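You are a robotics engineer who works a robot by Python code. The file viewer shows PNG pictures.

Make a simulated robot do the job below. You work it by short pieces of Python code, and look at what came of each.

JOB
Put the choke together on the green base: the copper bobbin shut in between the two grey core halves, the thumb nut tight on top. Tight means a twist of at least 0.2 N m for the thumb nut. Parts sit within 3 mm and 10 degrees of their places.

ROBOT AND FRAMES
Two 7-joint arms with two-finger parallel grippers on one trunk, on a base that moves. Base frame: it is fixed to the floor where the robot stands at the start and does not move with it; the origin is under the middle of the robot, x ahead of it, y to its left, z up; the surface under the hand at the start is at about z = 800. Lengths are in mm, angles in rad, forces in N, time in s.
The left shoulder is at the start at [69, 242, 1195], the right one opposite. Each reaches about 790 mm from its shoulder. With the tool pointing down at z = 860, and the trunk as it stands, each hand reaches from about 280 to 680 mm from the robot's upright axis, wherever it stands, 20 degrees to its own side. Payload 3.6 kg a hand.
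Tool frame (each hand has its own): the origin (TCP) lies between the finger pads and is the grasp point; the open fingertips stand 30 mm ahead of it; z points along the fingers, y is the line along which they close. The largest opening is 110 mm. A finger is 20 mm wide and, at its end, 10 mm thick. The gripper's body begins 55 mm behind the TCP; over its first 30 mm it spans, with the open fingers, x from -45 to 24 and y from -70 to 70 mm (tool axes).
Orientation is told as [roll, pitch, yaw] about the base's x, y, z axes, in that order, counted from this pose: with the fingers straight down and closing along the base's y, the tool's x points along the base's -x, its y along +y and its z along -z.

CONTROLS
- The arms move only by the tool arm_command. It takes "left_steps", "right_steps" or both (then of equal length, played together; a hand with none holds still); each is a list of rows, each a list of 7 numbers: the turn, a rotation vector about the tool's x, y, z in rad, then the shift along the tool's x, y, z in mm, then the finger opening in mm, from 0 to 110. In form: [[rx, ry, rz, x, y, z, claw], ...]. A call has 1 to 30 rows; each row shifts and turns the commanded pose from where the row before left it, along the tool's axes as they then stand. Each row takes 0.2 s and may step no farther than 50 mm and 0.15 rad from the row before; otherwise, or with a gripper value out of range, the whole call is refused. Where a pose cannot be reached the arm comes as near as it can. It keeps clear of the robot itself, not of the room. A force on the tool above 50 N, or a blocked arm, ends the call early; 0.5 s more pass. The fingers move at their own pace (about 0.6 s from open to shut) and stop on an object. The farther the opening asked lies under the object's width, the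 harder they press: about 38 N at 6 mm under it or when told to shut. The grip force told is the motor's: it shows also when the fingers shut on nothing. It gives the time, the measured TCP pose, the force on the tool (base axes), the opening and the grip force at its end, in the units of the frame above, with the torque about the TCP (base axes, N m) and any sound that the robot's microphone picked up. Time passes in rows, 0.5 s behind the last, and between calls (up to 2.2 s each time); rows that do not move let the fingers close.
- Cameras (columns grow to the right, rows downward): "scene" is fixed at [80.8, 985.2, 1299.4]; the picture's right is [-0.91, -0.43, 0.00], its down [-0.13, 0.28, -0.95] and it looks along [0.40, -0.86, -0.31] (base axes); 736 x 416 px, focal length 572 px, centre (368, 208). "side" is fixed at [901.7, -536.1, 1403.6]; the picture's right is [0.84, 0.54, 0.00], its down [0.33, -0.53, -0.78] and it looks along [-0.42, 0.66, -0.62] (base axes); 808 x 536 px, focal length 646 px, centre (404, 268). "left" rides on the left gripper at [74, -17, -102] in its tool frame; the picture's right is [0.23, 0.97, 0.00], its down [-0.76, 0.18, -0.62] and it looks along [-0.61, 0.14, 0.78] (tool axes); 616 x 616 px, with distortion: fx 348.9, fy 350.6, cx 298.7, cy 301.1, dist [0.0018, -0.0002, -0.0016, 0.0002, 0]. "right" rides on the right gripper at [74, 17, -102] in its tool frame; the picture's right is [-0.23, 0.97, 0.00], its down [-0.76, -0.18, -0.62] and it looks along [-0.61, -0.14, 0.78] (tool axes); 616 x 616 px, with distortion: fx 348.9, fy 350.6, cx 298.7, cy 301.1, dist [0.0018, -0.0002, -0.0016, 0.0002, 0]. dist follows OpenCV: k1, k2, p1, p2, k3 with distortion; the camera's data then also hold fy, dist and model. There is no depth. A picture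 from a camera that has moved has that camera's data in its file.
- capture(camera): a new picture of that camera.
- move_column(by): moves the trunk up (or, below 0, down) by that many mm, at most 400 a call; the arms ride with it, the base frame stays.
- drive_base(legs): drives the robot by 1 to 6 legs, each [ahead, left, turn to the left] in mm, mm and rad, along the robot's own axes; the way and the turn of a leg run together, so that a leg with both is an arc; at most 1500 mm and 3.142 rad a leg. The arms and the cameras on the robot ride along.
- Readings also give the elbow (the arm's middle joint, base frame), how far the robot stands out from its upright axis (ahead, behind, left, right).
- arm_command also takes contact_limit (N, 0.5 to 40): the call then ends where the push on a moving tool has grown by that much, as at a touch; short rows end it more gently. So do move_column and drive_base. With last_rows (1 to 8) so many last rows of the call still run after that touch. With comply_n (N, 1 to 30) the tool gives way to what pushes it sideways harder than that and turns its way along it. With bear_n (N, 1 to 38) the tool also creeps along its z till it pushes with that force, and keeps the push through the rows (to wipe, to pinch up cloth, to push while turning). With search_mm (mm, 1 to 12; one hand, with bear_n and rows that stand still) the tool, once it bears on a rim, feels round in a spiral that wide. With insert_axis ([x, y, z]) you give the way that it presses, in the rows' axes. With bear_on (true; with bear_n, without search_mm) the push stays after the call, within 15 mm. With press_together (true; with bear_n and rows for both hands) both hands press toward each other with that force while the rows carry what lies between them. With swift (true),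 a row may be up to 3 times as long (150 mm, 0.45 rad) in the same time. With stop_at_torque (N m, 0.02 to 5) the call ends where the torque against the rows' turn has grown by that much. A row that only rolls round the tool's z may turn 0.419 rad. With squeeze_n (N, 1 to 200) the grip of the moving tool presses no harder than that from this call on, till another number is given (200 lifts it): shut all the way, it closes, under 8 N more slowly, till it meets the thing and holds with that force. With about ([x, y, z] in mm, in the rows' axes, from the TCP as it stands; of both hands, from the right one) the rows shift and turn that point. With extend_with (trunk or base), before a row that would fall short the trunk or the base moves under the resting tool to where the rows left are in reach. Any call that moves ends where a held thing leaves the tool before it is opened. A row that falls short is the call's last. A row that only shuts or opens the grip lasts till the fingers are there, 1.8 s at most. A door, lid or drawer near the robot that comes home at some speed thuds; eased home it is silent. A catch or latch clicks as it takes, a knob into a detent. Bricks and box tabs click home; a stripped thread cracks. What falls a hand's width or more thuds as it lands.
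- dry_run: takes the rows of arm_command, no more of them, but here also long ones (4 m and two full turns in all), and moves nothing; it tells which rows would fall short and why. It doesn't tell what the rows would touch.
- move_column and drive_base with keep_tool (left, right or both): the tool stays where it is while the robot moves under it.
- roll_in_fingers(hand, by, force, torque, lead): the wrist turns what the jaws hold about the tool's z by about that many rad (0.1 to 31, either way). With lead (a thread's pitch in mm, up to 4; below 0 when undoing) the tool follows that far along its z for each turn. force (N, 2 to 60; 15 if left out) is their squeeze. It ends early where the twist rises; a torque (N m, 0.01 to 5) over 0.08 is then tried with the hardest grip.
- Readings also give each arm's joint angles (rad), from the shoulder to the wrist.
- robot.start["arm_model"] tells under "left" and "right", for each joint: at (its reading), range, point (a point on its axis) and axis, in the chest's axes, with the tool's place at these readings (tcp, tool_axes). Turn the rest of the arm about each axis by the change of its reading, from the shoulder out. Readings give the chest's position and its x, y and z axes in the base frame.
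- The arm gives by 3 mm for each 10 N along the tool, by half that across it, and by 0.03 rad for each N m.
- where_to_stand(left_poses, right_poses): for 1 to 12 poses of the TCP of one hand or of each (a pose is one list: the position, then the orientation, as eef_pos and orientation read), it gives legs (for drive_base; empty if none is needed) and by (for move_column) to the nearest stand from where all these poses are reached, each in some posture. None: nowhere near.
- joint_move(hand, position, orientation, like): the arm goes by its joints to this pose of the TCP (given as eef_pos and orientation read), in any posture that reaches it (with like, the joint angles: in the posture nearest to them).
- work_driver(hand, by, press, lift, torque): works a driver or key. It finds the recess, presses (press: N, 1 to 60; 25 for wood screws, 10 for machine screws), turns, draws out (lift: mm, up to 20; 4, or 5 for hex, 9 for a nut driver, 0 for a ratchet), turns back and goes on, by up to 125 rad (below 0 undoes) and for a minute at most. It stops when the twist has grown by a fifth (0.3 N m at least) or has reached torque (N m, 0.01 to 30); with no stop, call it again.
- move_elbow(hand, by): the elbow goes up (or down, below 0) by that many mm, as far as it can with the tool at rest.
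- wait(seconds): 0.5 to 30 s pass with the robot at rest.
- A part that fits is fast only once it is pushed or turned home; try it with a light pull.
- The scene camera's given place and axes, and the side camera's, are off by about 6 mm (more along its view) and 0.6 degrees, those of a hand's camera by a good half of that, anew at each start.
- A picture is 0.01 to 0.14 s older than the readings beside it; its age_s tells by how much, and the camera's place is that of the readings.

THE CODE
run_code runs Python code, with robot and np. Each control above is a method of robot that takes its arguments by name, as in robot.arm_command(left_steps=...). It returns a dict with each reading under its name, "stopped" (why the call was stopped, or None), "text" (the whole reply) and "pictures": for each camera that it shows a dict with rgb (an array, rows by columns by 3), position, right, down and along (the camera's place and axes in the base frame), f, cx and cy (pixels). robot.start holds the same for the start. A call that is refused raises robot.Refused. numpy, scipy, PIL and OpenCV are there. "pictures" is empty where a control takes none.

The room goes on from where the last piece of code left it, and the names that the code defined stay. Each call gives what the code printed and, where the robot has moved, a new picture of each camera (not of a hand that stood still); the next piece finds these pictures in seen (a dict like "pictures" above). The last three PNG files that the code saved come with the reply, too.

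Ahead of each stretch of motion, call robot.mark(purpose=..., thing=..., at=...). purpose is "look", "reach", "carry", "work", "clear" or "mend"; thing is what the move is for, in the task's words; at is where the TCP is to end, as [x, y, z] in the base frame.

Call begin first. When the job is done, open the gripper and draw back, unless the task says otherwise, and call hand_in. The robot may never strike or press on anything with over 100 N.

Request:
begin()

```text
The code runs in /workdir/runs/start0.
t: 0.0
left_eef_pos: [421.6, 189.6, 1129.8]
left_orientation: [0.001, 0.0, 0.004]
left_force: [-0.1, -0.6, 0.0]
left_ft_torque: [-0.01, -0.03, 0.01]
left_opening: 109.8
left_finger_force: 0.1
left_joint angles: [2.084, 0.798, -1.613, 1.988, 2.595, -2.058, 1.895]
left_elbow: [291.1, 445.7, 1281.1]
right_eef_pos: [376.9, -165.7, 1074.8]
right_orientation: [-0.002, 0.002, -0.002]
right_force: [-0.5, 0.0, 0.8]
right_ft_torque: [-0.01, 0.01, 0.0]
right_opening: 109.5
right_finger_force: 0.1
right_joint angles: [1.948, 0.798, -1.588, 2.203, -1.979, 1.948, -2.37]
right_elbow: [302.0, -446.5, 1250.9]
trunk travel left (down, up): [-311.0, 452.0]
robot x, y, heading: [-1.9, -2.0, -0.001]
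stands out: [476.0, 276.0, 507.0, 506.0]
chest position: [50.6, 0.2, 1198.6]
chest axes: [[0.9904, 0.0, -0.1383], [0.0, 1.0, 0.0], [0.1383, 0.0, 0.9904]]
at 0 s; pictures: scene, right, left, side
```

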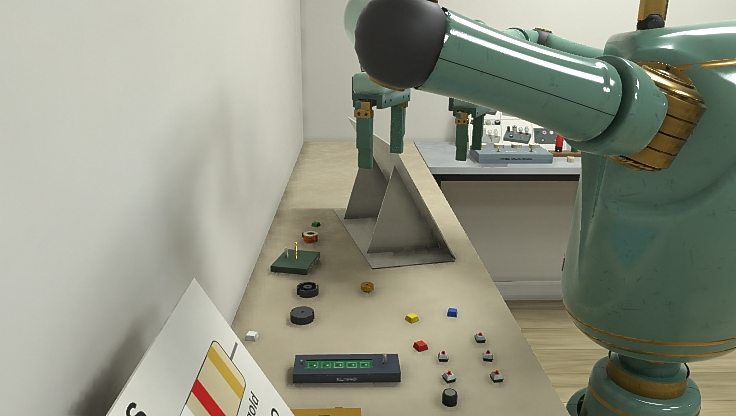

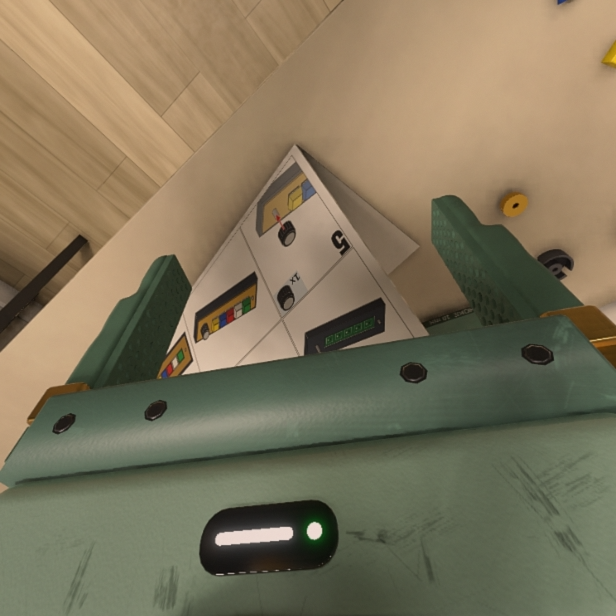

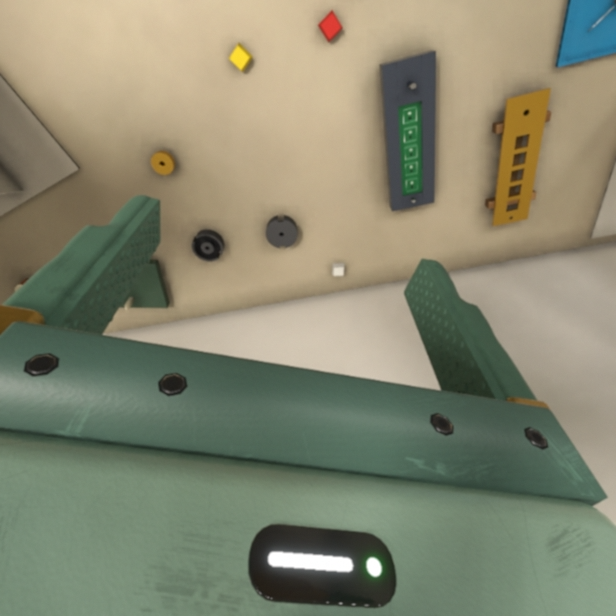

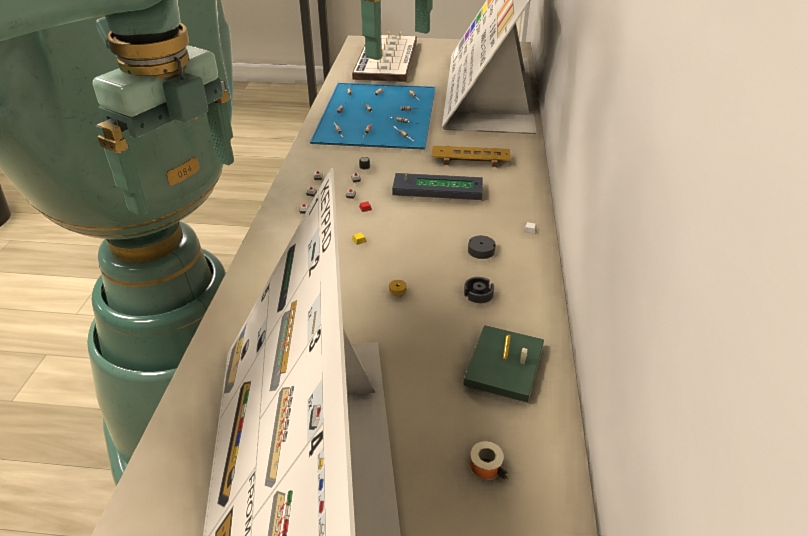

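```python
from PIL import Image
import cv2
S=robot.start
print(S.keys())
P=S['pictures']
for k,v in P.items():
    print(k,{a:(b if a!='rgb' else b.shape) for a,b in v.items()})
def crop(p,box,s,name):
    im=Image.fromarray(p['rgb']).crop(box); im=im.resize((int(im.width*s),int(im.height*s)),Image.BICUBIC); im.save(name)
crop(P['side'],(370,210,580,500),4,'a.png')
crop(P['scene'],(240,200,400,340),6,'b.png')
crop(P['left'],(0,120,360,340),3.5,'c.png')
print(S['arm_model'])
```

```text
dict_keys(['stopped', 'text', 't', 'left_eef_pos', 'left_orientation', 'left_force', 'left_ft_torque', 'left_opening', 'left_finger_force', 'left_joint angles', 'left_elbow', 'right_eef_pos', 'right_orientation', 'right_force', 'right_ft_torque', 'right_opening', 'right_finger_force', 'right_joint angles', 'right_elbow', 'trunk travel left (down, up)', 'robot x, y, heading', 'stands out', 'chest position', 'chest axes', 'pictures', 'arm_model'])
scene {'position': array([  80.8,  985.2, 1299.4]), 'right': array([-0.9051, -0.4251,  0.    ]), 'down': array([-0.1299,  0.2765, -0.9522]), 'along': array([ 0.4048, -0.8619, -0.3055]), 'f': 571.5, 'cx': 368.0, 'cy': 208.0, 'age_s': 0.078, 'rgb': (416, 736, 3)}
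right {'position': array([ 302.5, -147.5, 1176.8]), 'right': array([2.263e-01, 9.740e-01, 1.000e-04]), 'down': array([ 0.7608, -0.1769,  0.6243]), 'along': array([ 0.6082, -0.1412, -0.7811]), 'f': 348.9, 'cx': 298.7, 'cy': 301.1, 'fy': 350.6, 'dist': array([ 0.0018, -0.0002, -0.0016,  0.0002,  0.    ]), 'model': 'radial', 'age_s': 0.028, 'rgb': (616, 616, 3)}
left {'position': array([ 348.4,  171.5, 1231.4]), 'right': array([-2.280e-01,  9.737e-01,  3.000e-04]), 'down': array([0.7624, 0.1784, 0.622 ]), 'along': array([ 0.6055,  0.1421, -0.7831]), 'f': 348.9, 'cx': 298.7, 'cy': 301.1, 'fy': 350.6, 'dist': array([ 0.0018, -0.0002, -0.0016,  0.0002,  0.    ]), 'model': 'radial', 'age_s': 0.049, 'rgb': (616, 616, 3)}
side {'position': array([ 901.7, -536.1, 1403.6]), 'right': array([0.8447, 0.5353, 0.    ]), 'down': array([ 0.3335, -0.5263, -0.7821]), 'along': array([-0.4187,  0.6606, -0.6231]), 'f': 645.8, 'cx': 404.0, 'cy': 268.0, 'age_s': 0.074, 'rgb': (536, 808, 3)}
{'left': {'at': [2.08375, 0.79831, -1.61268, 1.98793, 2.59565, -2.05739, 1.89508], 'range': [[-1.15192, 2.96706], [-0.40143, 2.56563], [-2.56563, 2.56563], [0.03491, 2.51327], [-2.86234, 2.86234], [-2.86234, 2.86234], [-3.00197, 3.00197]], 'point': [[19.4, 173.7, 0.2], [19.4, 241.7, 0.2], [76.3, 308.7, 32.3], [227.8, 444.8, 116.4], [283.2, 370.2, 143.0], [350.2, 188.5, 172.2], [357.8, 188.5, 117.7]], 'axis': [[0.0, -1.0, 0.0], [-0.4912, 0.0, 0.871], [-0.6079, -0.7161, -0.3429], [0.4647, 0.0292, -0.885], [-0.3423, 0.9277, -0.1491], [-0.8823, 0.275, 0.3821], [-0.138, 0.0, 0.9904]], 'slides': [False, False, False, False, False, False, False], 'tcp': [376.4, 188.5, -16.0], 'tool_axes': [[-0.9904, -0.001, -0.138], [-0.001, 1.0, -0.0001], [0.138, 0.0, -0.9904]]}, 'right': {'at': [1.94744, 0.79674, -1.58808, 2.20243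, -1.9799, 1.94761, -2.36928], 'range': [[-1.15192, 2.96706], [-0.40143, 2.56563], [-2.56563, 2.56563], [0.03491, 2.51327], [-2.86234, 2.86234], [-2.86234, 2.86234], [-3.00197, 3.00197]], 'point': [[19.4, -173.7, 0.2], [19.4, -241.7, 0.2], [80.2, -308.7, 24.3], [241.7, -444.5, 87.7], [283.1, -358.4, 102.4], [314.0, -165.2, 111.7], [321.6, -165.2, 57.3]], 'axis': [[0.0, -1.0, 0.0], [0.3683, 0.0, -0.9297], [0.6499, -0.7151, 0.2574], [-0.3567, 0.0121, 0.9341], [0.1579, 0.9863, 0.0476], [-0.5297, 0.6199, -0.579], [0.1379, -0.0004, -0.9904]], 'slides': [False, False, False, False, False, False, False], 'tcp': [340.2, -165.3, -76.4], 'tool_axes': [[-0.9904, -0.0004, -0.1379], [-0.0004, 1.0, -0.0004], [0.1379, -0.0004, -0.9904]]}}
at 0 s; pictures: a.png, b.png, c.png
```

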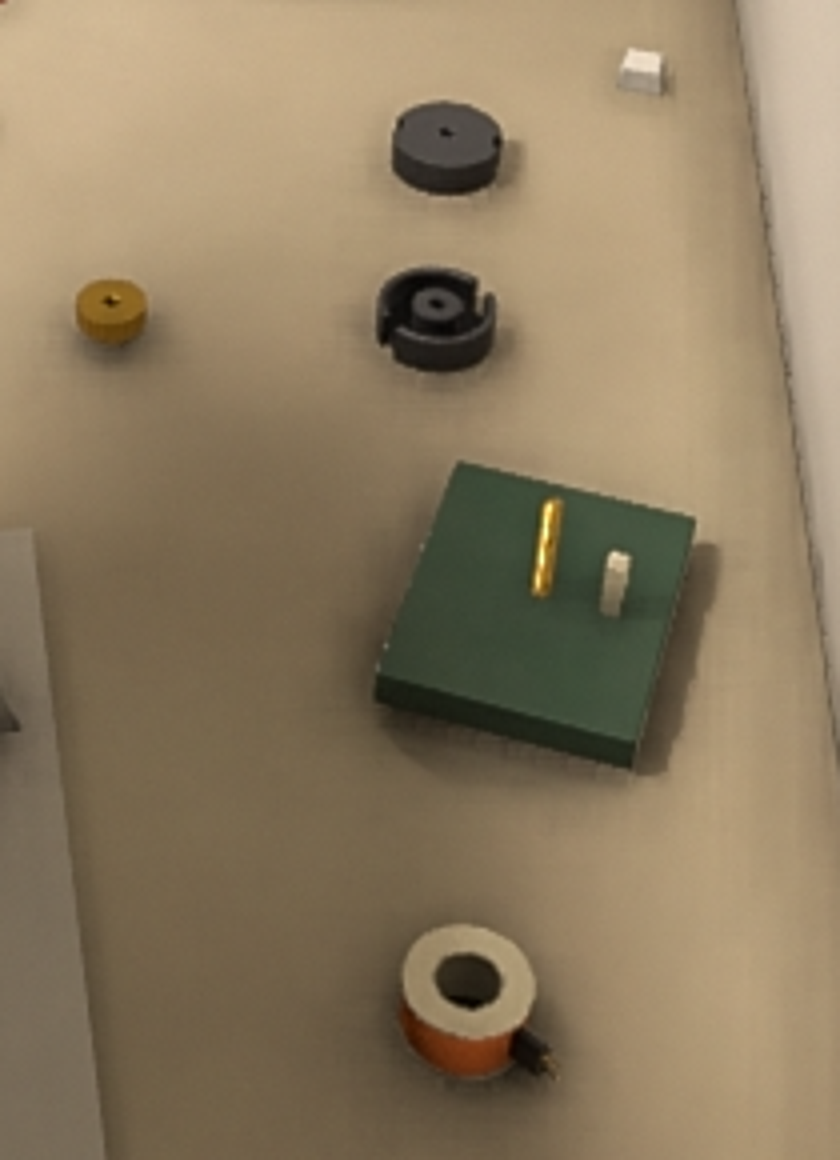

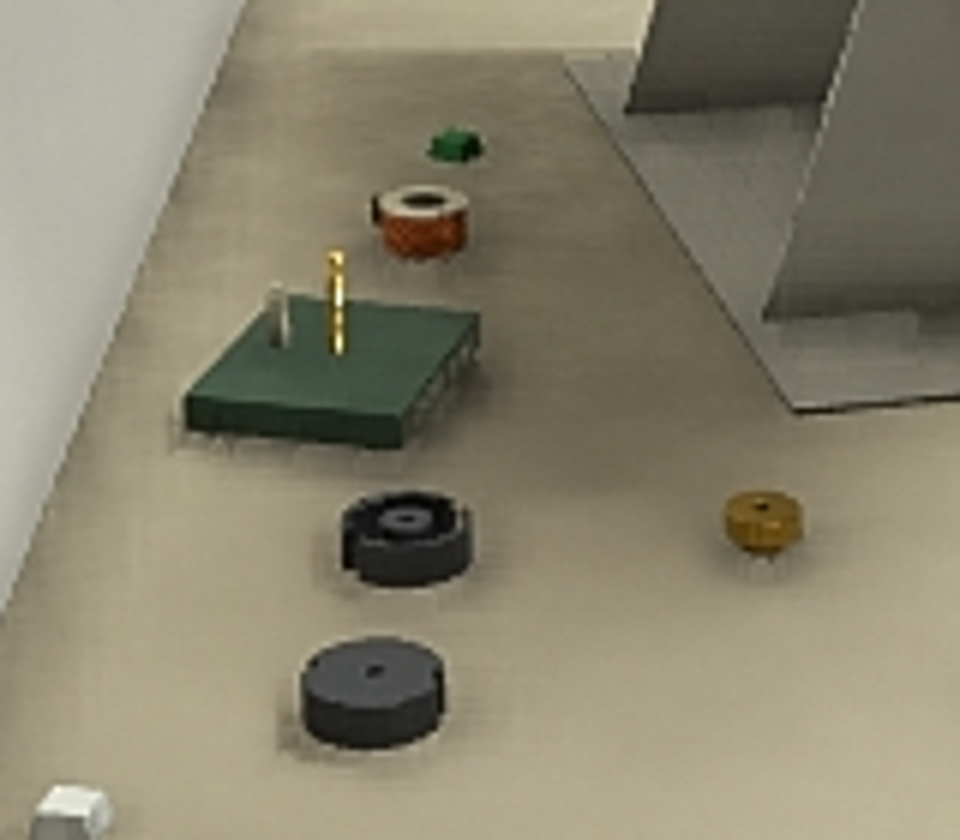

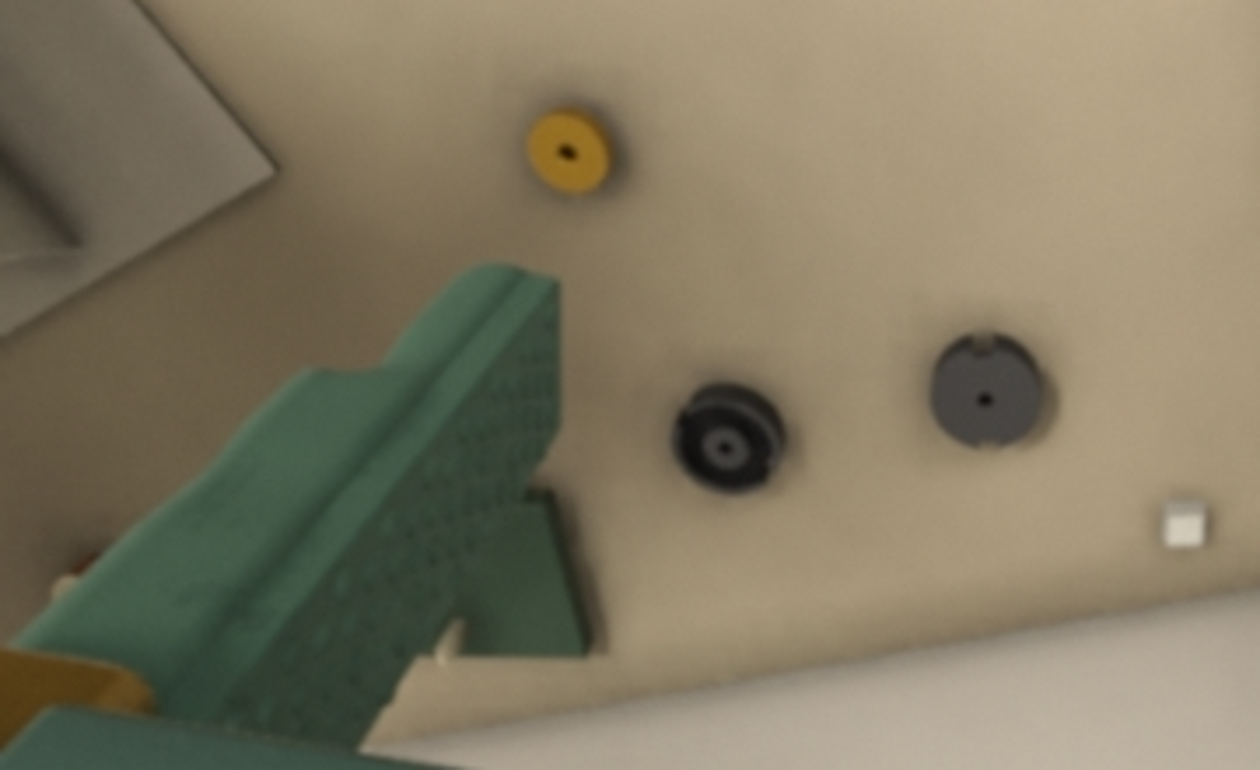

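```python
def ray(p,u,v):
    fx=p['f']; fy=p.get('fy',fx)
    if 'dist' in p:
        K=np.array([[fx,0,p['cx']],[0,fy,p['cy']],[0,0,1]])
        x,y=cv2.undistortPoints(np.array([[[u,v]]],float),K,np.array(p['dist'],float))[0,0]
    else:
        x=(u-p['cx'])/fx; y=(v-p['cy'])/fy
    d=np.array(p['along'])+x*np.array(p['right'])+y*np.array(p['down'])
    return np.array(p['position'],float),d/np.linalg.norm(d)
def onz(p,u,v,z):
    o,d=ray(p,u,v); return o+d*(z-o[2])/d[2]
def tri(obs):
    A=np.zeros((3,3));b=np.zeros(3)
    rs=[ray(*o) for o in obs]
    for o,d in rs:
        M=np.eye(3)-np.outer(d,d);A+=M;b+=M@o
    X=np.linalg.solve(A,b)
    return X,[float(np.linalg.norm(np.cross(X-o,d)).round(1)) for o,d in rs]
def proj(p,X):
    X=np.atleast_2d(X)-p['position']
    z=X@p['along'];x=X@p['right']/z;y=X@p['down']/z
    if 'dist' in p:
        k1,k2,p1,p2,k3=p['dist'];r2=x*x+y*y;c=1+k1*r2+k2*r2*r2
        x,y=x*c+2*p1*x*y+p2*(r2+2*x*x),y*c+p1*(r2+2*y*y)+2*p2*x*y
    return np.c_[p['cx']+p['f']*x,p['cy']+p.get('fy',p['f'])*y]
np.set_printoptions(precision=2,suppress=True,linewidth=160)
sd=lambda x,y:(P['side'],370+x/4-.5,210+y/4-.5)
sc=lambda x,y:(P['scene'],240+x/6-.5,200+y/6-.5)
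lf=lambda x,y:(P['left'],x/3.5-.5,120+y/3.5-.5)
print('nut',tri([sd(111,301),sc(762,507),lf(568,151),(P['right'],515.5,205)]))
print('nut',tri([sd(111,301),sc(762,507)]), tri([lf(568,151),(P['right'],515.5,205)]))
print('low',tri([sd(436,304),sc(406,519),lf(725,448)]))
print('up',tri([sd(447,132),sc(375,671),lf(985,399)]))
print('bob',tri([sd(468,980),sc(424,200)]))
print('studtop',tri([sd(553,503),sc(336,253)]))
print('studbot',tri([sd(541,594),sc(339,352)]))
print('keytop',tri([sd(619,556),sc(277,287)]))
print('keybot',tri([sd(611,612),sc(282,346)]))
for n,a,b in [('c1',(459,462),(403,416)),('c2',(696,519),(185,397)),('c3',(636,741),(287,295)),('c4',(376,675),(480,313))]:
    print(n,tri([sd(*a),sc(*b)]))
print('stand corner',tri([sd(33,529),sc(794,412),lf(277,170),(P['right'],420,247)]))
print('sign top',tri([(P['side'],333,169),(P['right'],295,145)]))
for u,v in [(540,130),(562,280),(598,535)]: print('wall',onz(P['side'],u,v,800))
for u,v in [(347,37),(205,300),(90,535)]: print('edge',onz(P['side'],u,v,800))
crop(P['scene'],(220,60,520,340),4,'b.png')
```

```text
nut (array([515.08,  50.42, 810.48]), [3.8, 7.3, 7.7, 3.7])
nut (array([518.73,  54.4 , 812.07]), [2.3, 2.3]) (array([507.8 ,  46.37, 815.89]), [0.1, 0.1])
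low (array([616.86, 109.09, 812.07]), [3.4, 6.5, 7.8])
up (array([572.56, 203.54, 811.74]), [3.3, 5.1, 6.9])
bob (array([ 757.43, -135.65,  817.97]), [4.4, 4.4])
studtop (array([709.98,   6.8 , 852.68]), [3.0, 3.0])
studbot (array([710.6 ,   6.23, 813.86]), [3.2, 3.2])
keytop (array([731.83,  12.02, 837.53]), [3.6, 3.6])
keybot (array([732.16,  10.83, 814.02]), [3.1, 3.1])
c1 (array([661.23,  45.33, 813.72]), [2.2, 2.2])
c2 (array([738.26,  63.74, 813.39]), [3.2, 3.2])
c3 (array([759.02, -32.83, 813.7 ]), [2.4, 2.4])
c4 (array([683.38, -50.28, 813.27]), [3.8, 3.8])
stand corner (array([549.77, -50.22, 799.65]), [3.9, 7.5, 8.8, 2.0])
sign top (array([ 414.6 ,  -93.78, 1016.28]), [95.6, 95.6])
wall [488.58 636.48 800.  ]
wall [706.85 203.96 800.  ]
wall [ 884.44 -151.02  800.  ]
edge [-175.15  873.12  800.  ]
edge [ 297.54 -107.86  800.  ]
edge [ 460.68 -419.56  800.  ]
at 0 s; pictures: b.png
```

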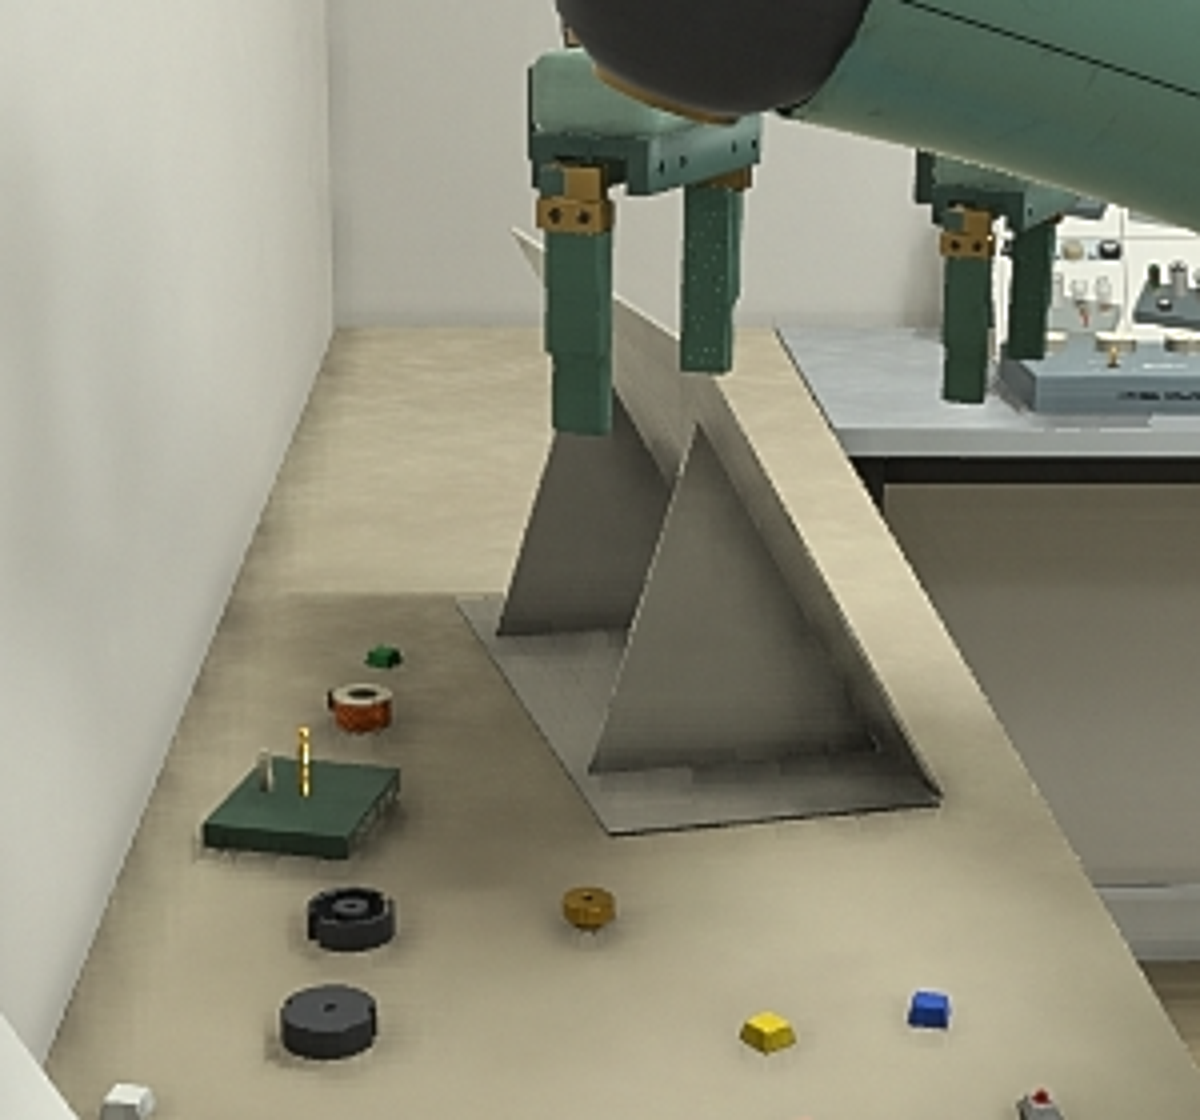

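```python
sc4=lambda x,y:(P['scene'],220+x/4-.5,60+y/4-.5)
print('front corner',tri([sc4(940,800),(P['right'],295,145)]))
A=onz(*sc4(612,832),801);B=onz(*sc4(457,598),801);C=onz(*sc4(940,803),801)
print(A,B,C)
t=(A-B)/np.linalg.norm(A-B);print(t,np.linalg.norm(A-B),np.linalg.norm(A-C))
def onplane(p,u,v,p0,n):
    o,d=ray(p,u,v);return o+d*((p0-o)@n)/(d@n)
print('top near',onplane(P['side'],333,169,A,t))
print('top far',onplane(*sc4(512,228),B,t))
print('side plate edge',onz(P['side'],378,343,801),onz(P['side'],401,535,801))
for x,y in [(50,1060),(230,600),(335,328)]: print('wall',onz(*sc4(x,y),800))
for x,y in [(370,752),(1250,593)]: print('wall L',onz(*lf(x,y),800))
for x,y in [(1200,1075),(777,330)]: print('edge',onz(*sc4(x,y),800))
yw=0.46
poses=[[617,109,830,0,0,yw],[572,203,830,0,0,yw],[515,50,830,0,0,yw],[710,6,840,0,0,yw],[710,6,900,0,0,yw],[757,-136,830,0,0,yw],[757,-136,900,0,0,yw]]
print(robot.where_to_stand(left_poses=poses))
print(robot.where_to_stand(left_poses=poses[:5]))
print(robot.where_to_stand(right_poses=poses))
crop(P['side'],(0,0,300,536),2.5,'a.png')
crop(P['scene'],(330,0,736,416),2.8,'b.png')
```

```text
front corner (array([ 404.44, -172.93,  795.76]), [5.4, 5.4])
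[553.97 -45.09 801.  ] [ 825.26 -371.17  801.  ] [ 405.74 -158.69  801.  ]
[-0.64  0.77  0.  ] 424.18491921742697 186.75127282955035
top near [ 520.08  -73.28 1062.33]
top far [ 792.28 -398.61 1061.68]
side plate edge [552.28 -48.29 801.  ] [ 720.41 -255.62  801.  ]
wall [674.26 281.12 800.  ]
wall [ 970.28 -301.38  800.  ]
wall [ 1420.89 -1184.52   800.  ]
wall L [827.89 -55.48 800.  ]
wall L [638.58 331.05 800.  ]
edge [216.58  80.48 800.  ]
edge [  967.93 -1384.58   800.  ]
{'stopped': None, 'text': 'legs: [[150.0, -150.0, 0.0], [0.0, 0.0, -0.524]]\nby: 0.0', 'legs': [[150.0, -150.0, 0.0], [0.0, 0.0, -0.524]], 'by': 0.0, 'pictures': {}}
{'stopped': None, 'text': 'legs: [[150.0, -75.0, 0.0], [0.0, 0.0, -0.262]]\nby: 0.0', 'legs': [[150.0, -75.0, 0.0], [0.0, 0.0, -0.262]], 'by': 0.0, 'pictures': {}}
{'stopped': None, 'text': 'legs: [[150.0, 0.0, 0.0], [0.0, 0.0, 0.524]]\nby: 0.0', 'legs': [[150.0, 0.0, 0.0], [0.0, 0.0, 0.524]], 'by': 0.0, 'pictures': {}}
at 0 s; pictures: scene, side, a.png, b.png
```

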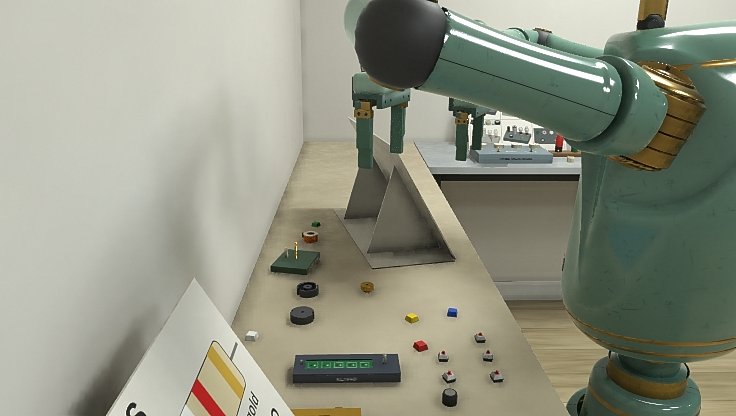

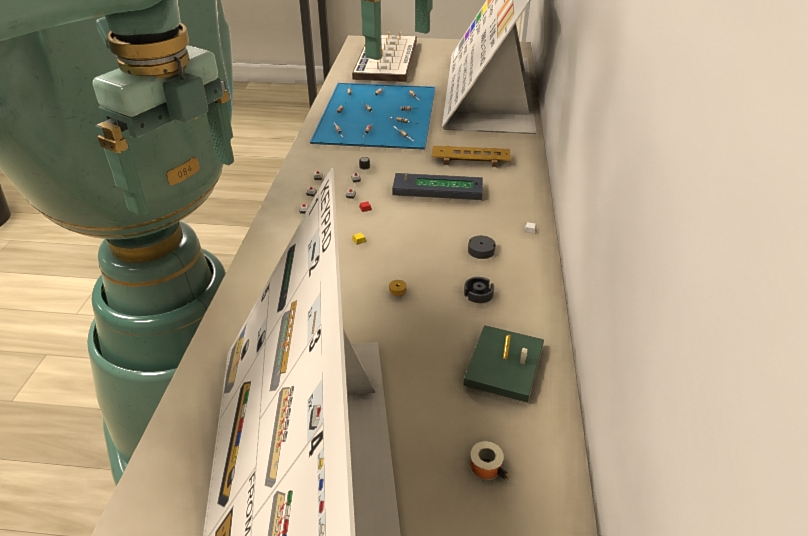

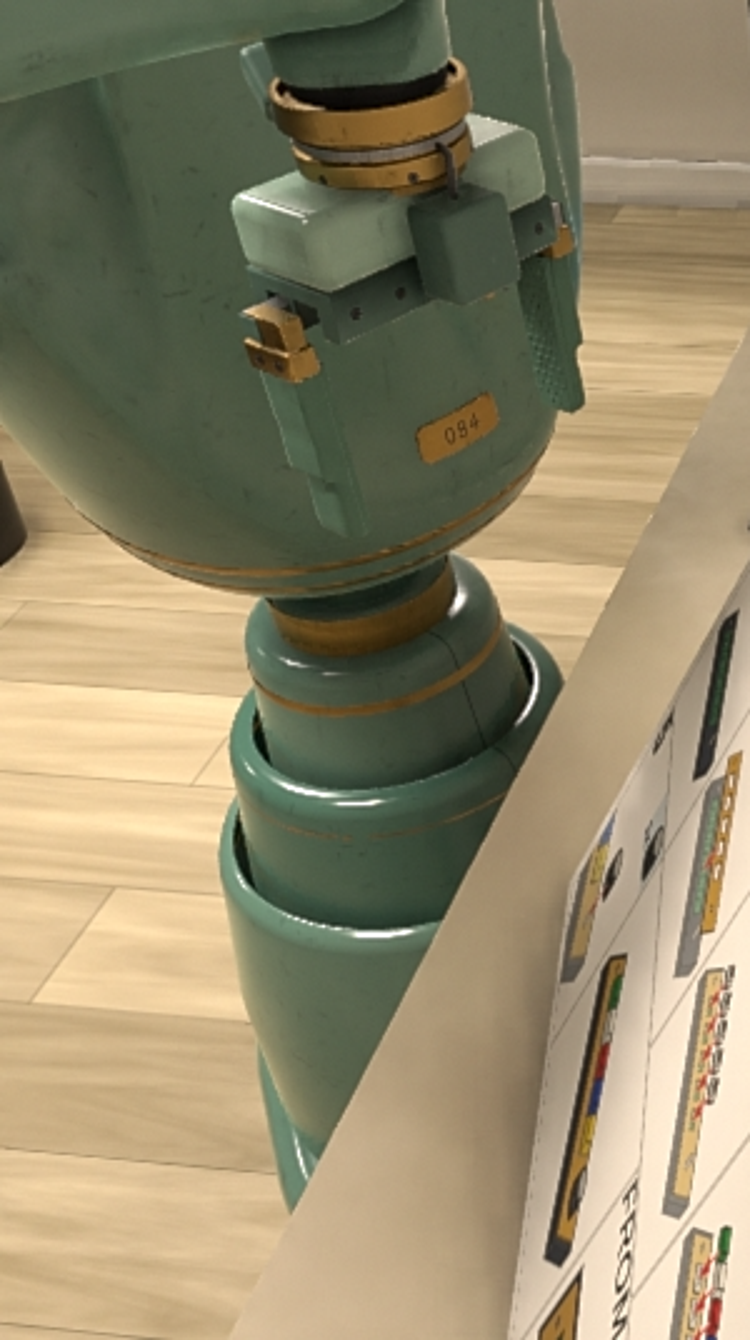

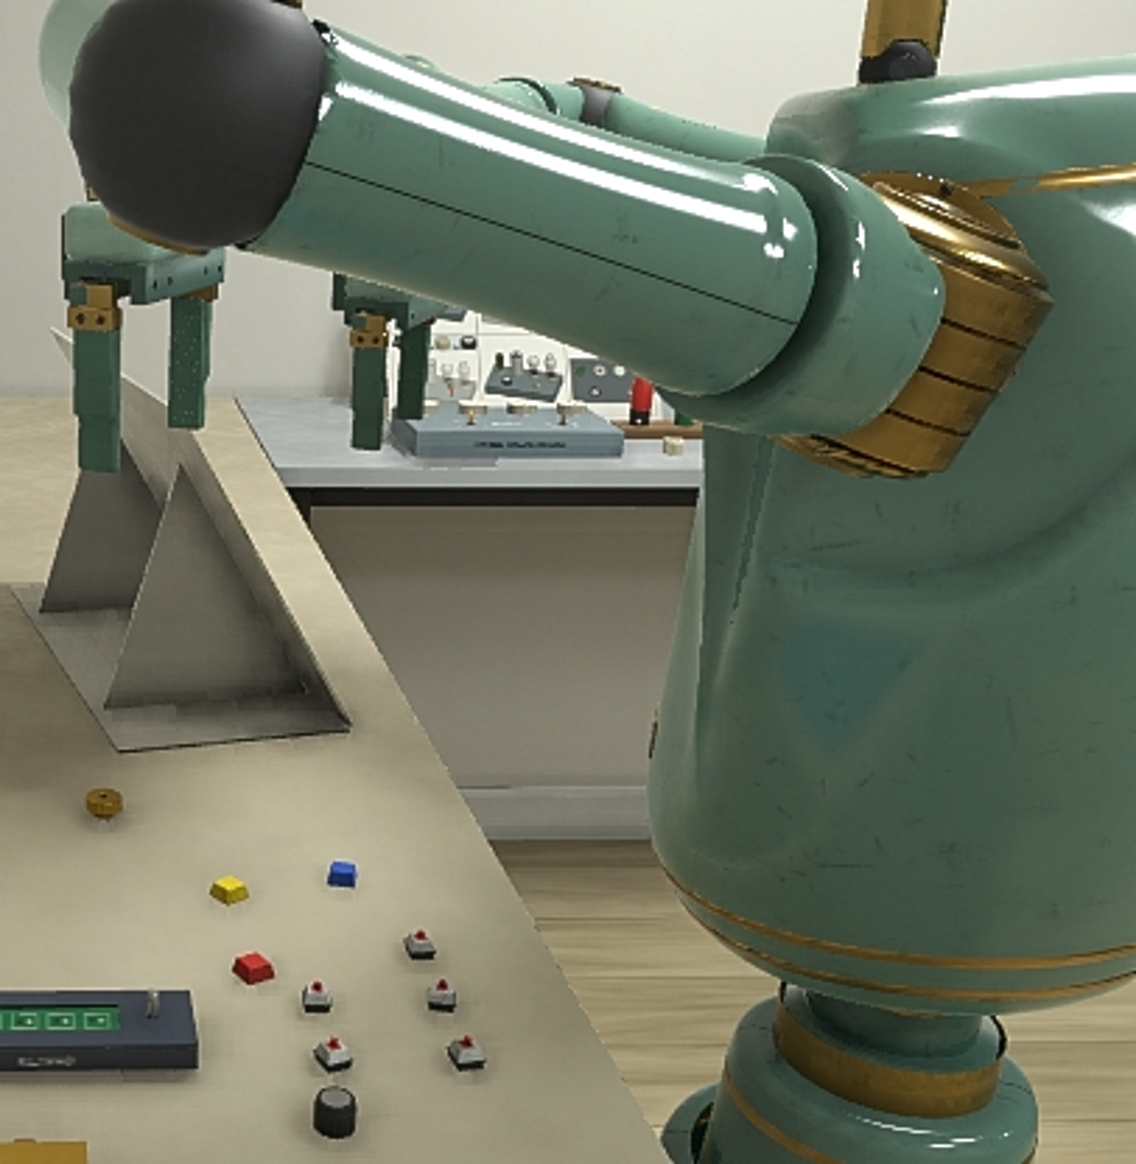

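```python
crop(P['right'],(0,0,360,400),3,'a.png')
n=np.array([.897,.442,0]);tt=np.array([-.442,.897,0])
nt=lambda X:np.array([X@n,X@tt,X[2]])
for z in (770,700,400,0):
    print(z,[nt(onz(P['right'],u,v,z)) for u,v in [(82,240),(40,280),(2,315)]])
print('edge',[nt(onz(P['right'],u,v,800)) for u,v in [(0,365),(90,250),(340,2)]])
# trunk silhouettes
for u,v in [(562,290),(565,310),(580,335),(610,352),(590,385),(568,410)]:
    o,d=ray(P['scene'],u,v); dh=d[:2]/np.linalg.norm(d[:2]); s=-(o[:2]@dh)/np.linalg.norm(d[:2]); X=o+s*d; print('sc',u,v,X,nt(X))
for u,v in [(222,160),(215,195),(190,222),(0,110),(30,205),(100,238),(88,340),(225,275),(105,470)]:
    o,d=ray(P['side'],u,v); dh=d[:2]/np.linalg.norm(d[:2]); s=-(o[:2]@dh)/np.linalg.norm(d[:2]); X=o+s*d; print('sd',u,v,X,nt(X))
print(nt(onz(P['scene'],500,167,800)))
```

```text
770 [array([ 199.39, -627.21,  770.  ]), array([ 195.18, -733.1 ,  770.  ]), array([ 189.66, -843.7 ,  770.  ])]
700 [array([ 198.23, -689.36,  700.  ]), array([ 193.29, -813.47,  700.  ]), array([ 186.82, -943.11,  700.  ])]
400 [array([ 193.25, -955.73,  400.  ]), array([  185.2 , -1157.93,   400.  ]), array([  174.66, -1369.14,   400.  ])]
0 [array([  186.61, -1310.89,     0.  ]), array([  174.42, -1617.21,     0.  ]), array([  158.44, -1937.17,     0.  ])]
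edge [array([ 235.37, -915.14,  800.  ]), array([ 213.44, -605.83,  800.  ]), array([ 219.08, -232.78,  800.  ])]
sc 562 290 [160.18  13.08 854.72] [149.46 -59.07 854.72]
sc 565 310 [151.52  11.   816.46] [140.77 -57.11 816.46]
sc 580 335 [121.9    5.11 770.46] [111.61 -49.3  770.46]
sc 610 352 [ 69.45  -0.8  746.26] [ 61.94 -31.41 746.26]
sc 590 385 [ 94.37   1.3  671.89] [ 85.22 -40.54 671.89]
sc 568 410 [126.01   5.82 610.61] [115.6  -50.48 610.61]
sd 222 160 [108.5  129.33 855.56] [154.49  68.05 855.56]
sd 215 195 [ 90.73 113.3  787.32] [131.46  61.53 787.32]
sd 190 222 [ 54.02  74.94 737.78] [ 81.58  43.34 737.78]
sd 0 110 [ -50.91 -115.24 1003.79] [ -96.6   -80.86 1003.79]
sd 30 205 [ -54.47 -127.44  847.64] [-105.18  -90.24  847.64]
sd 100 238 [-27.3  -52.44 748.28] [-47.67 -34.97 748.28]
sd 88 340 [ -54.38 -127.14  549.22] [-104.98  -90.01  549.22]
sd 225 275 [ 81.19 104.07 605.38] [118.83  57.46 605.38]
sd 105 470 [ -68.53 -194.84  210.21] [-147.59 -144.48  210.21]
[  -16.71 -1193.55   800.  ]
at 0 s; pictures: a.png
```

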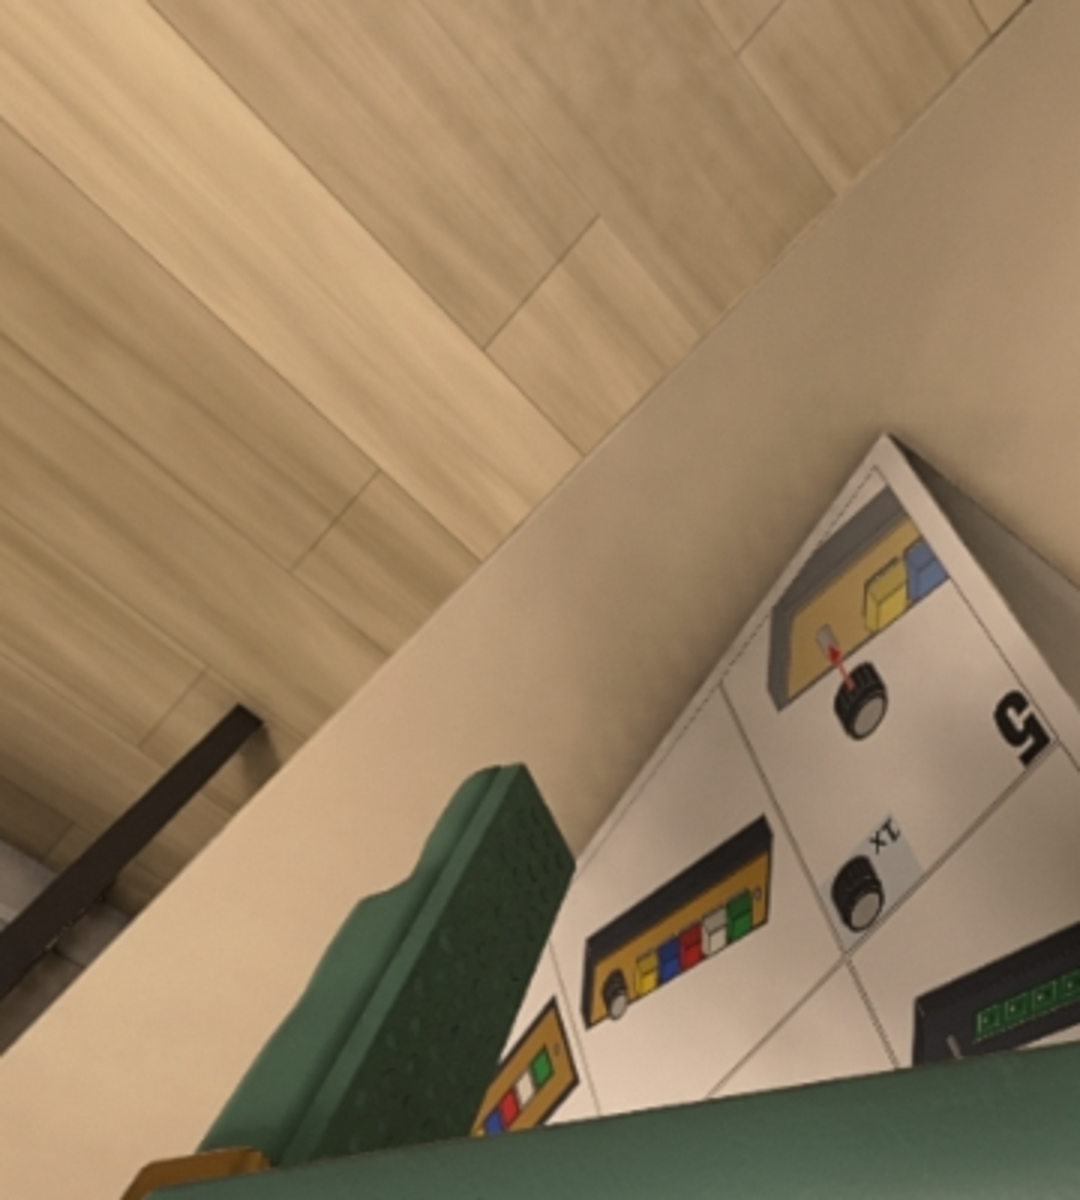

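```python
def avg(cam,k=6):
    ps=[robot.capture(camera=cam)['pictures'][cam] for i in range(k)]
    p=dict(ps[0]);p['rgb']=np.mean([q['rgb'].astype(float) for q in ps],0).round().astype(np.uint8);return p
SD0=avg('side');SC0=avg('scene');L0=avg('left')
def zoom(p,c,h,s,gam=1.0):
    x0,y0=int(round(c[0]))-h,int(round(c[1]))-h
    im=Image.fromarray((255*(p['rgb']/255.)**gam).astype(np.uint8)).crop((x0,y0,x0+2*h,y0+2*h)).resize((2*h*s,2*h*s),Image.BICUBIC)
    return im,(x0,y0,s)
def sheet(items,name,cols=3):
    w,h=items[0].size;rows=(len(items)+cols-1)//cols
    o=Image.new('RGB',(w*cols,h*rows))
    for i,m in enumerate(items):o.paste(m,((i%cols)*w,(i//cols)*h))
    o.save(name)
its=[zoom(SD0,(479,289),25,8,.6),zoom(SD0,(482,246),25,8,.6),zoom(SD0,(489,461),25,8,.6),zoom(SC0,(308,289),20,10,.6),zoom(SC0,(302,315),20,10,.6),zoom(SC0,(310,237),20,10,.6),zoom(L0,(208,245),25,8,.6),zoom(L0,(282,232),25,8,.6),zoom(SD0,(398,288),25,8,.6)]
print([i[1] for i in its]);sheet([i[0] for i in its],'a.png')
```

```text
[(454, 264, 8), (457, 221, 8), (464, 436, 8), (288, 269, 10), (282, 295, 10), (290, 217, 10), (183, 220, 8), (257, 207, 8), (373, 263, 8)]
at 0 s; pictures: a.png
```

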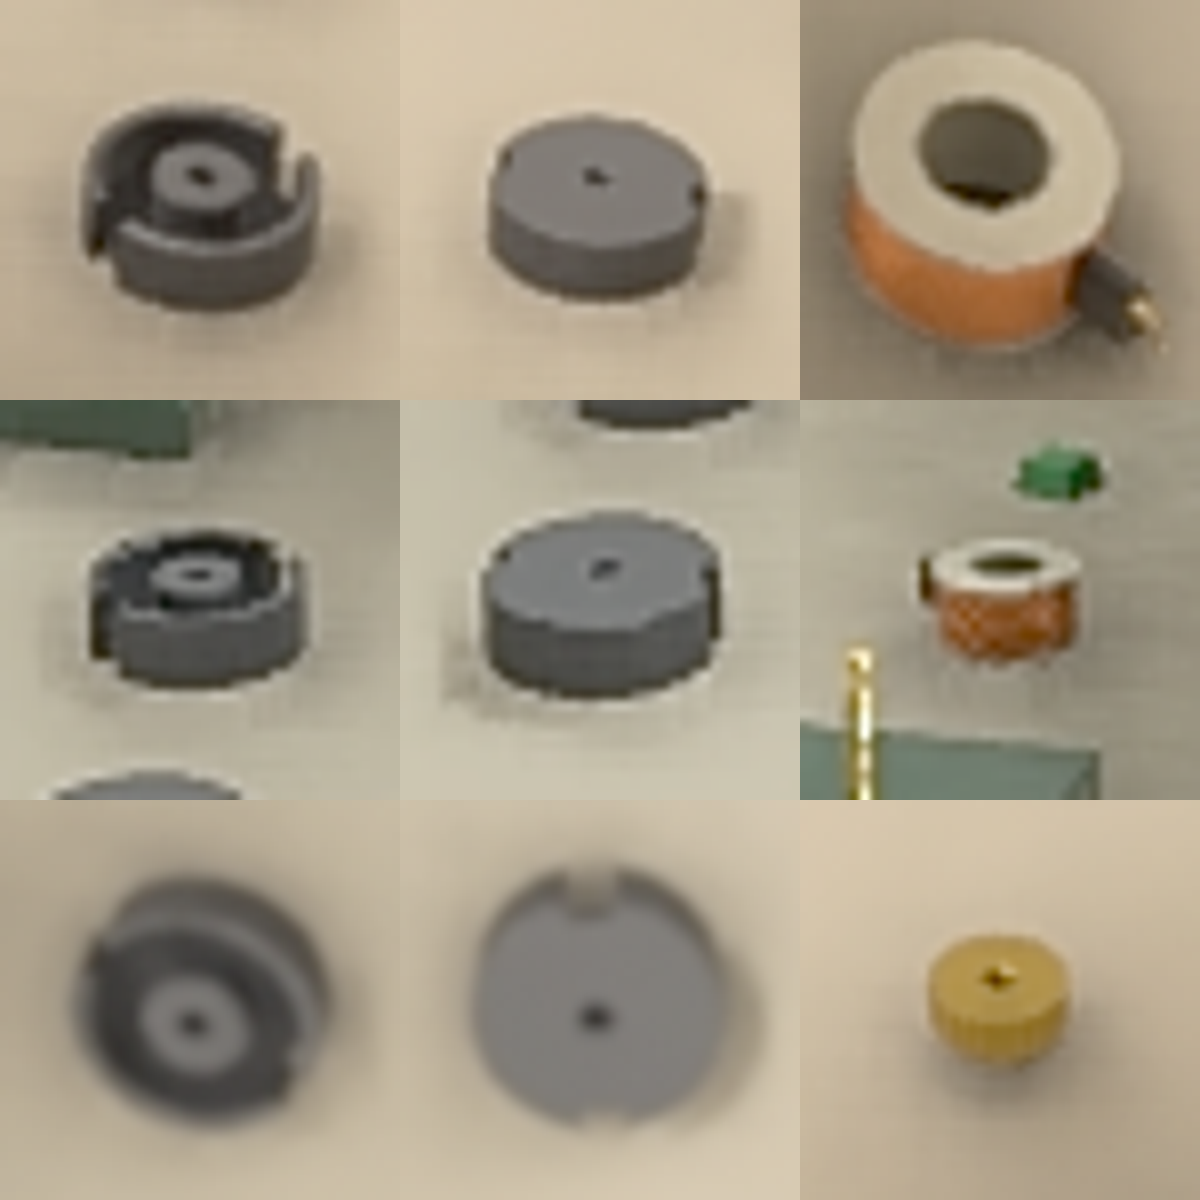

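```python
def px(i,x,y,its_=None,w=400,cols=3):
    x0,y0,s=(its_ or its)[i][1]; return (x0+(x-(i%cols)*w)/s-.5, y0+(y-(i//cols)*w)/s-.5)
def ang(a,b): d=b-a; return round(float(np.degrees(np.arctan2(d[1],d[0]))),1),round(float(np.linalg.norm(d[:2])),1)
print('low',ang(onz(SD0,*px(0,105,212),814),onz(SD0,*px(0,295,142),814)), ang(onz(L0,*px(6,95,955),814),onz(L0,*px(6,295,1080),814)))
print('up',ang(onz(SD0,*px(1,500,160),814),onz(SD0,*px(1,698,198),814)), ang(onz(L0,*px(7,592,895),814),onz(L0,*px(7,601,1128),814)))
print('up dia',ang(onz(L0,*px(7,473,1015),814),onz(L0,*px(7,722,1015),814)))
print('bob dia',ang(onz(SD0,*px(2,853,150),820),onz(SD0,*px(2,1120,160),820)),ang(onz(SD0,*px(2,920,150),820),onz(SD0,*px(2,1052,155),820)))
c=onz(SD0,*px(2,986,152),820)
for z in (808,812,815,818): print('tab',z,ang(c,onz(SD0,*px(2,1135,292),z)),ang(c,onz(SD0,*px(2,1090,255),z)),ang(onz(SD0,*px(2,1100,248),z),onz(SD0,*px(2,1147,286),z)))
print('nut',ang(onz(SD0,*px(8,928,982),814),onz(SD0,*px(8,1070,982),814)))
from scipy.spatial.transform import Rotation as Rot
from scipy.optimize import least_squares
R0=np.diag([-1.,1,-1])
def Rof(o): return Rot.from_euler('xyz',o).as_matrix()@R0
def oof(R): return Rot.from_matrix(R@R0.T).as_euler('xyz')
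def fk(q,hand='left'):
    m=S['arm_model'][hand];R=np.eye(3);t=np.zeros(3);pts=[]
    for i in range(7):
        p=np.array(m['point'][i]);a=np.array(m['axis'][i]);a/=np.linalg.norm(a)
        pts.append(R@p+t)
        Ri=Rot.from_rotvec(a*(q[i]-m['at'][i])).as_matrix()
        t=R@(p-Ri@p)+t;R=R@Ri
    return np.array(pts),R@np.array(m['tcp'])+t,R@np.array(m['tool_axes']).T
CR=np.array(S['chest axes']).T;CP=np.array(S['chest position'])
pts,tc,Rt=fk(S['left_joint angles']);print(pts@CR.T+CP,CR@tc+CP,CR@Rt)
```

```text
low (60.9, 40.3) (64.6, 38.4)
up (13.9, 39.0) (13.4, 42.4)
up dia (103.2, 41.2)
bob dia (29.8, 35.4) (29.8, 17.5)
tab 808 (-2.2, 23.5) (3.8, 16.0) (-14.1, 8.1)
tab 812 (-8.3, 24.6) (-5.5, 16.9) (-14.1, 8.0)
tab 815 (-12.5, 25.6) (-11.7, 17.9) (-14.1, 8.0)
tab 818 (-16.4, 26.7) (-17.2, 19.0) (-14.1, 7.9)
nut (32.4, 25.2)
[[  69.84  173.9  1196.12]
 [  69.84  241.9  1196.12]
 [ 130.65  308.88 1220.06]
 [ 292.35  444.93 1282.45]
 [ 350.88  370.3  1301.11]
 [ 421.22  188.58 1320.7 ]
 [ 421.26  188.64 1265.67]] [ 421.29  188.78 1130.68] [[-1. -0.  0.]
 [-0.  1.  0.]
 [-0.  0. -1.]]
at 0 s; pictures: none, as the robot has not moved
```

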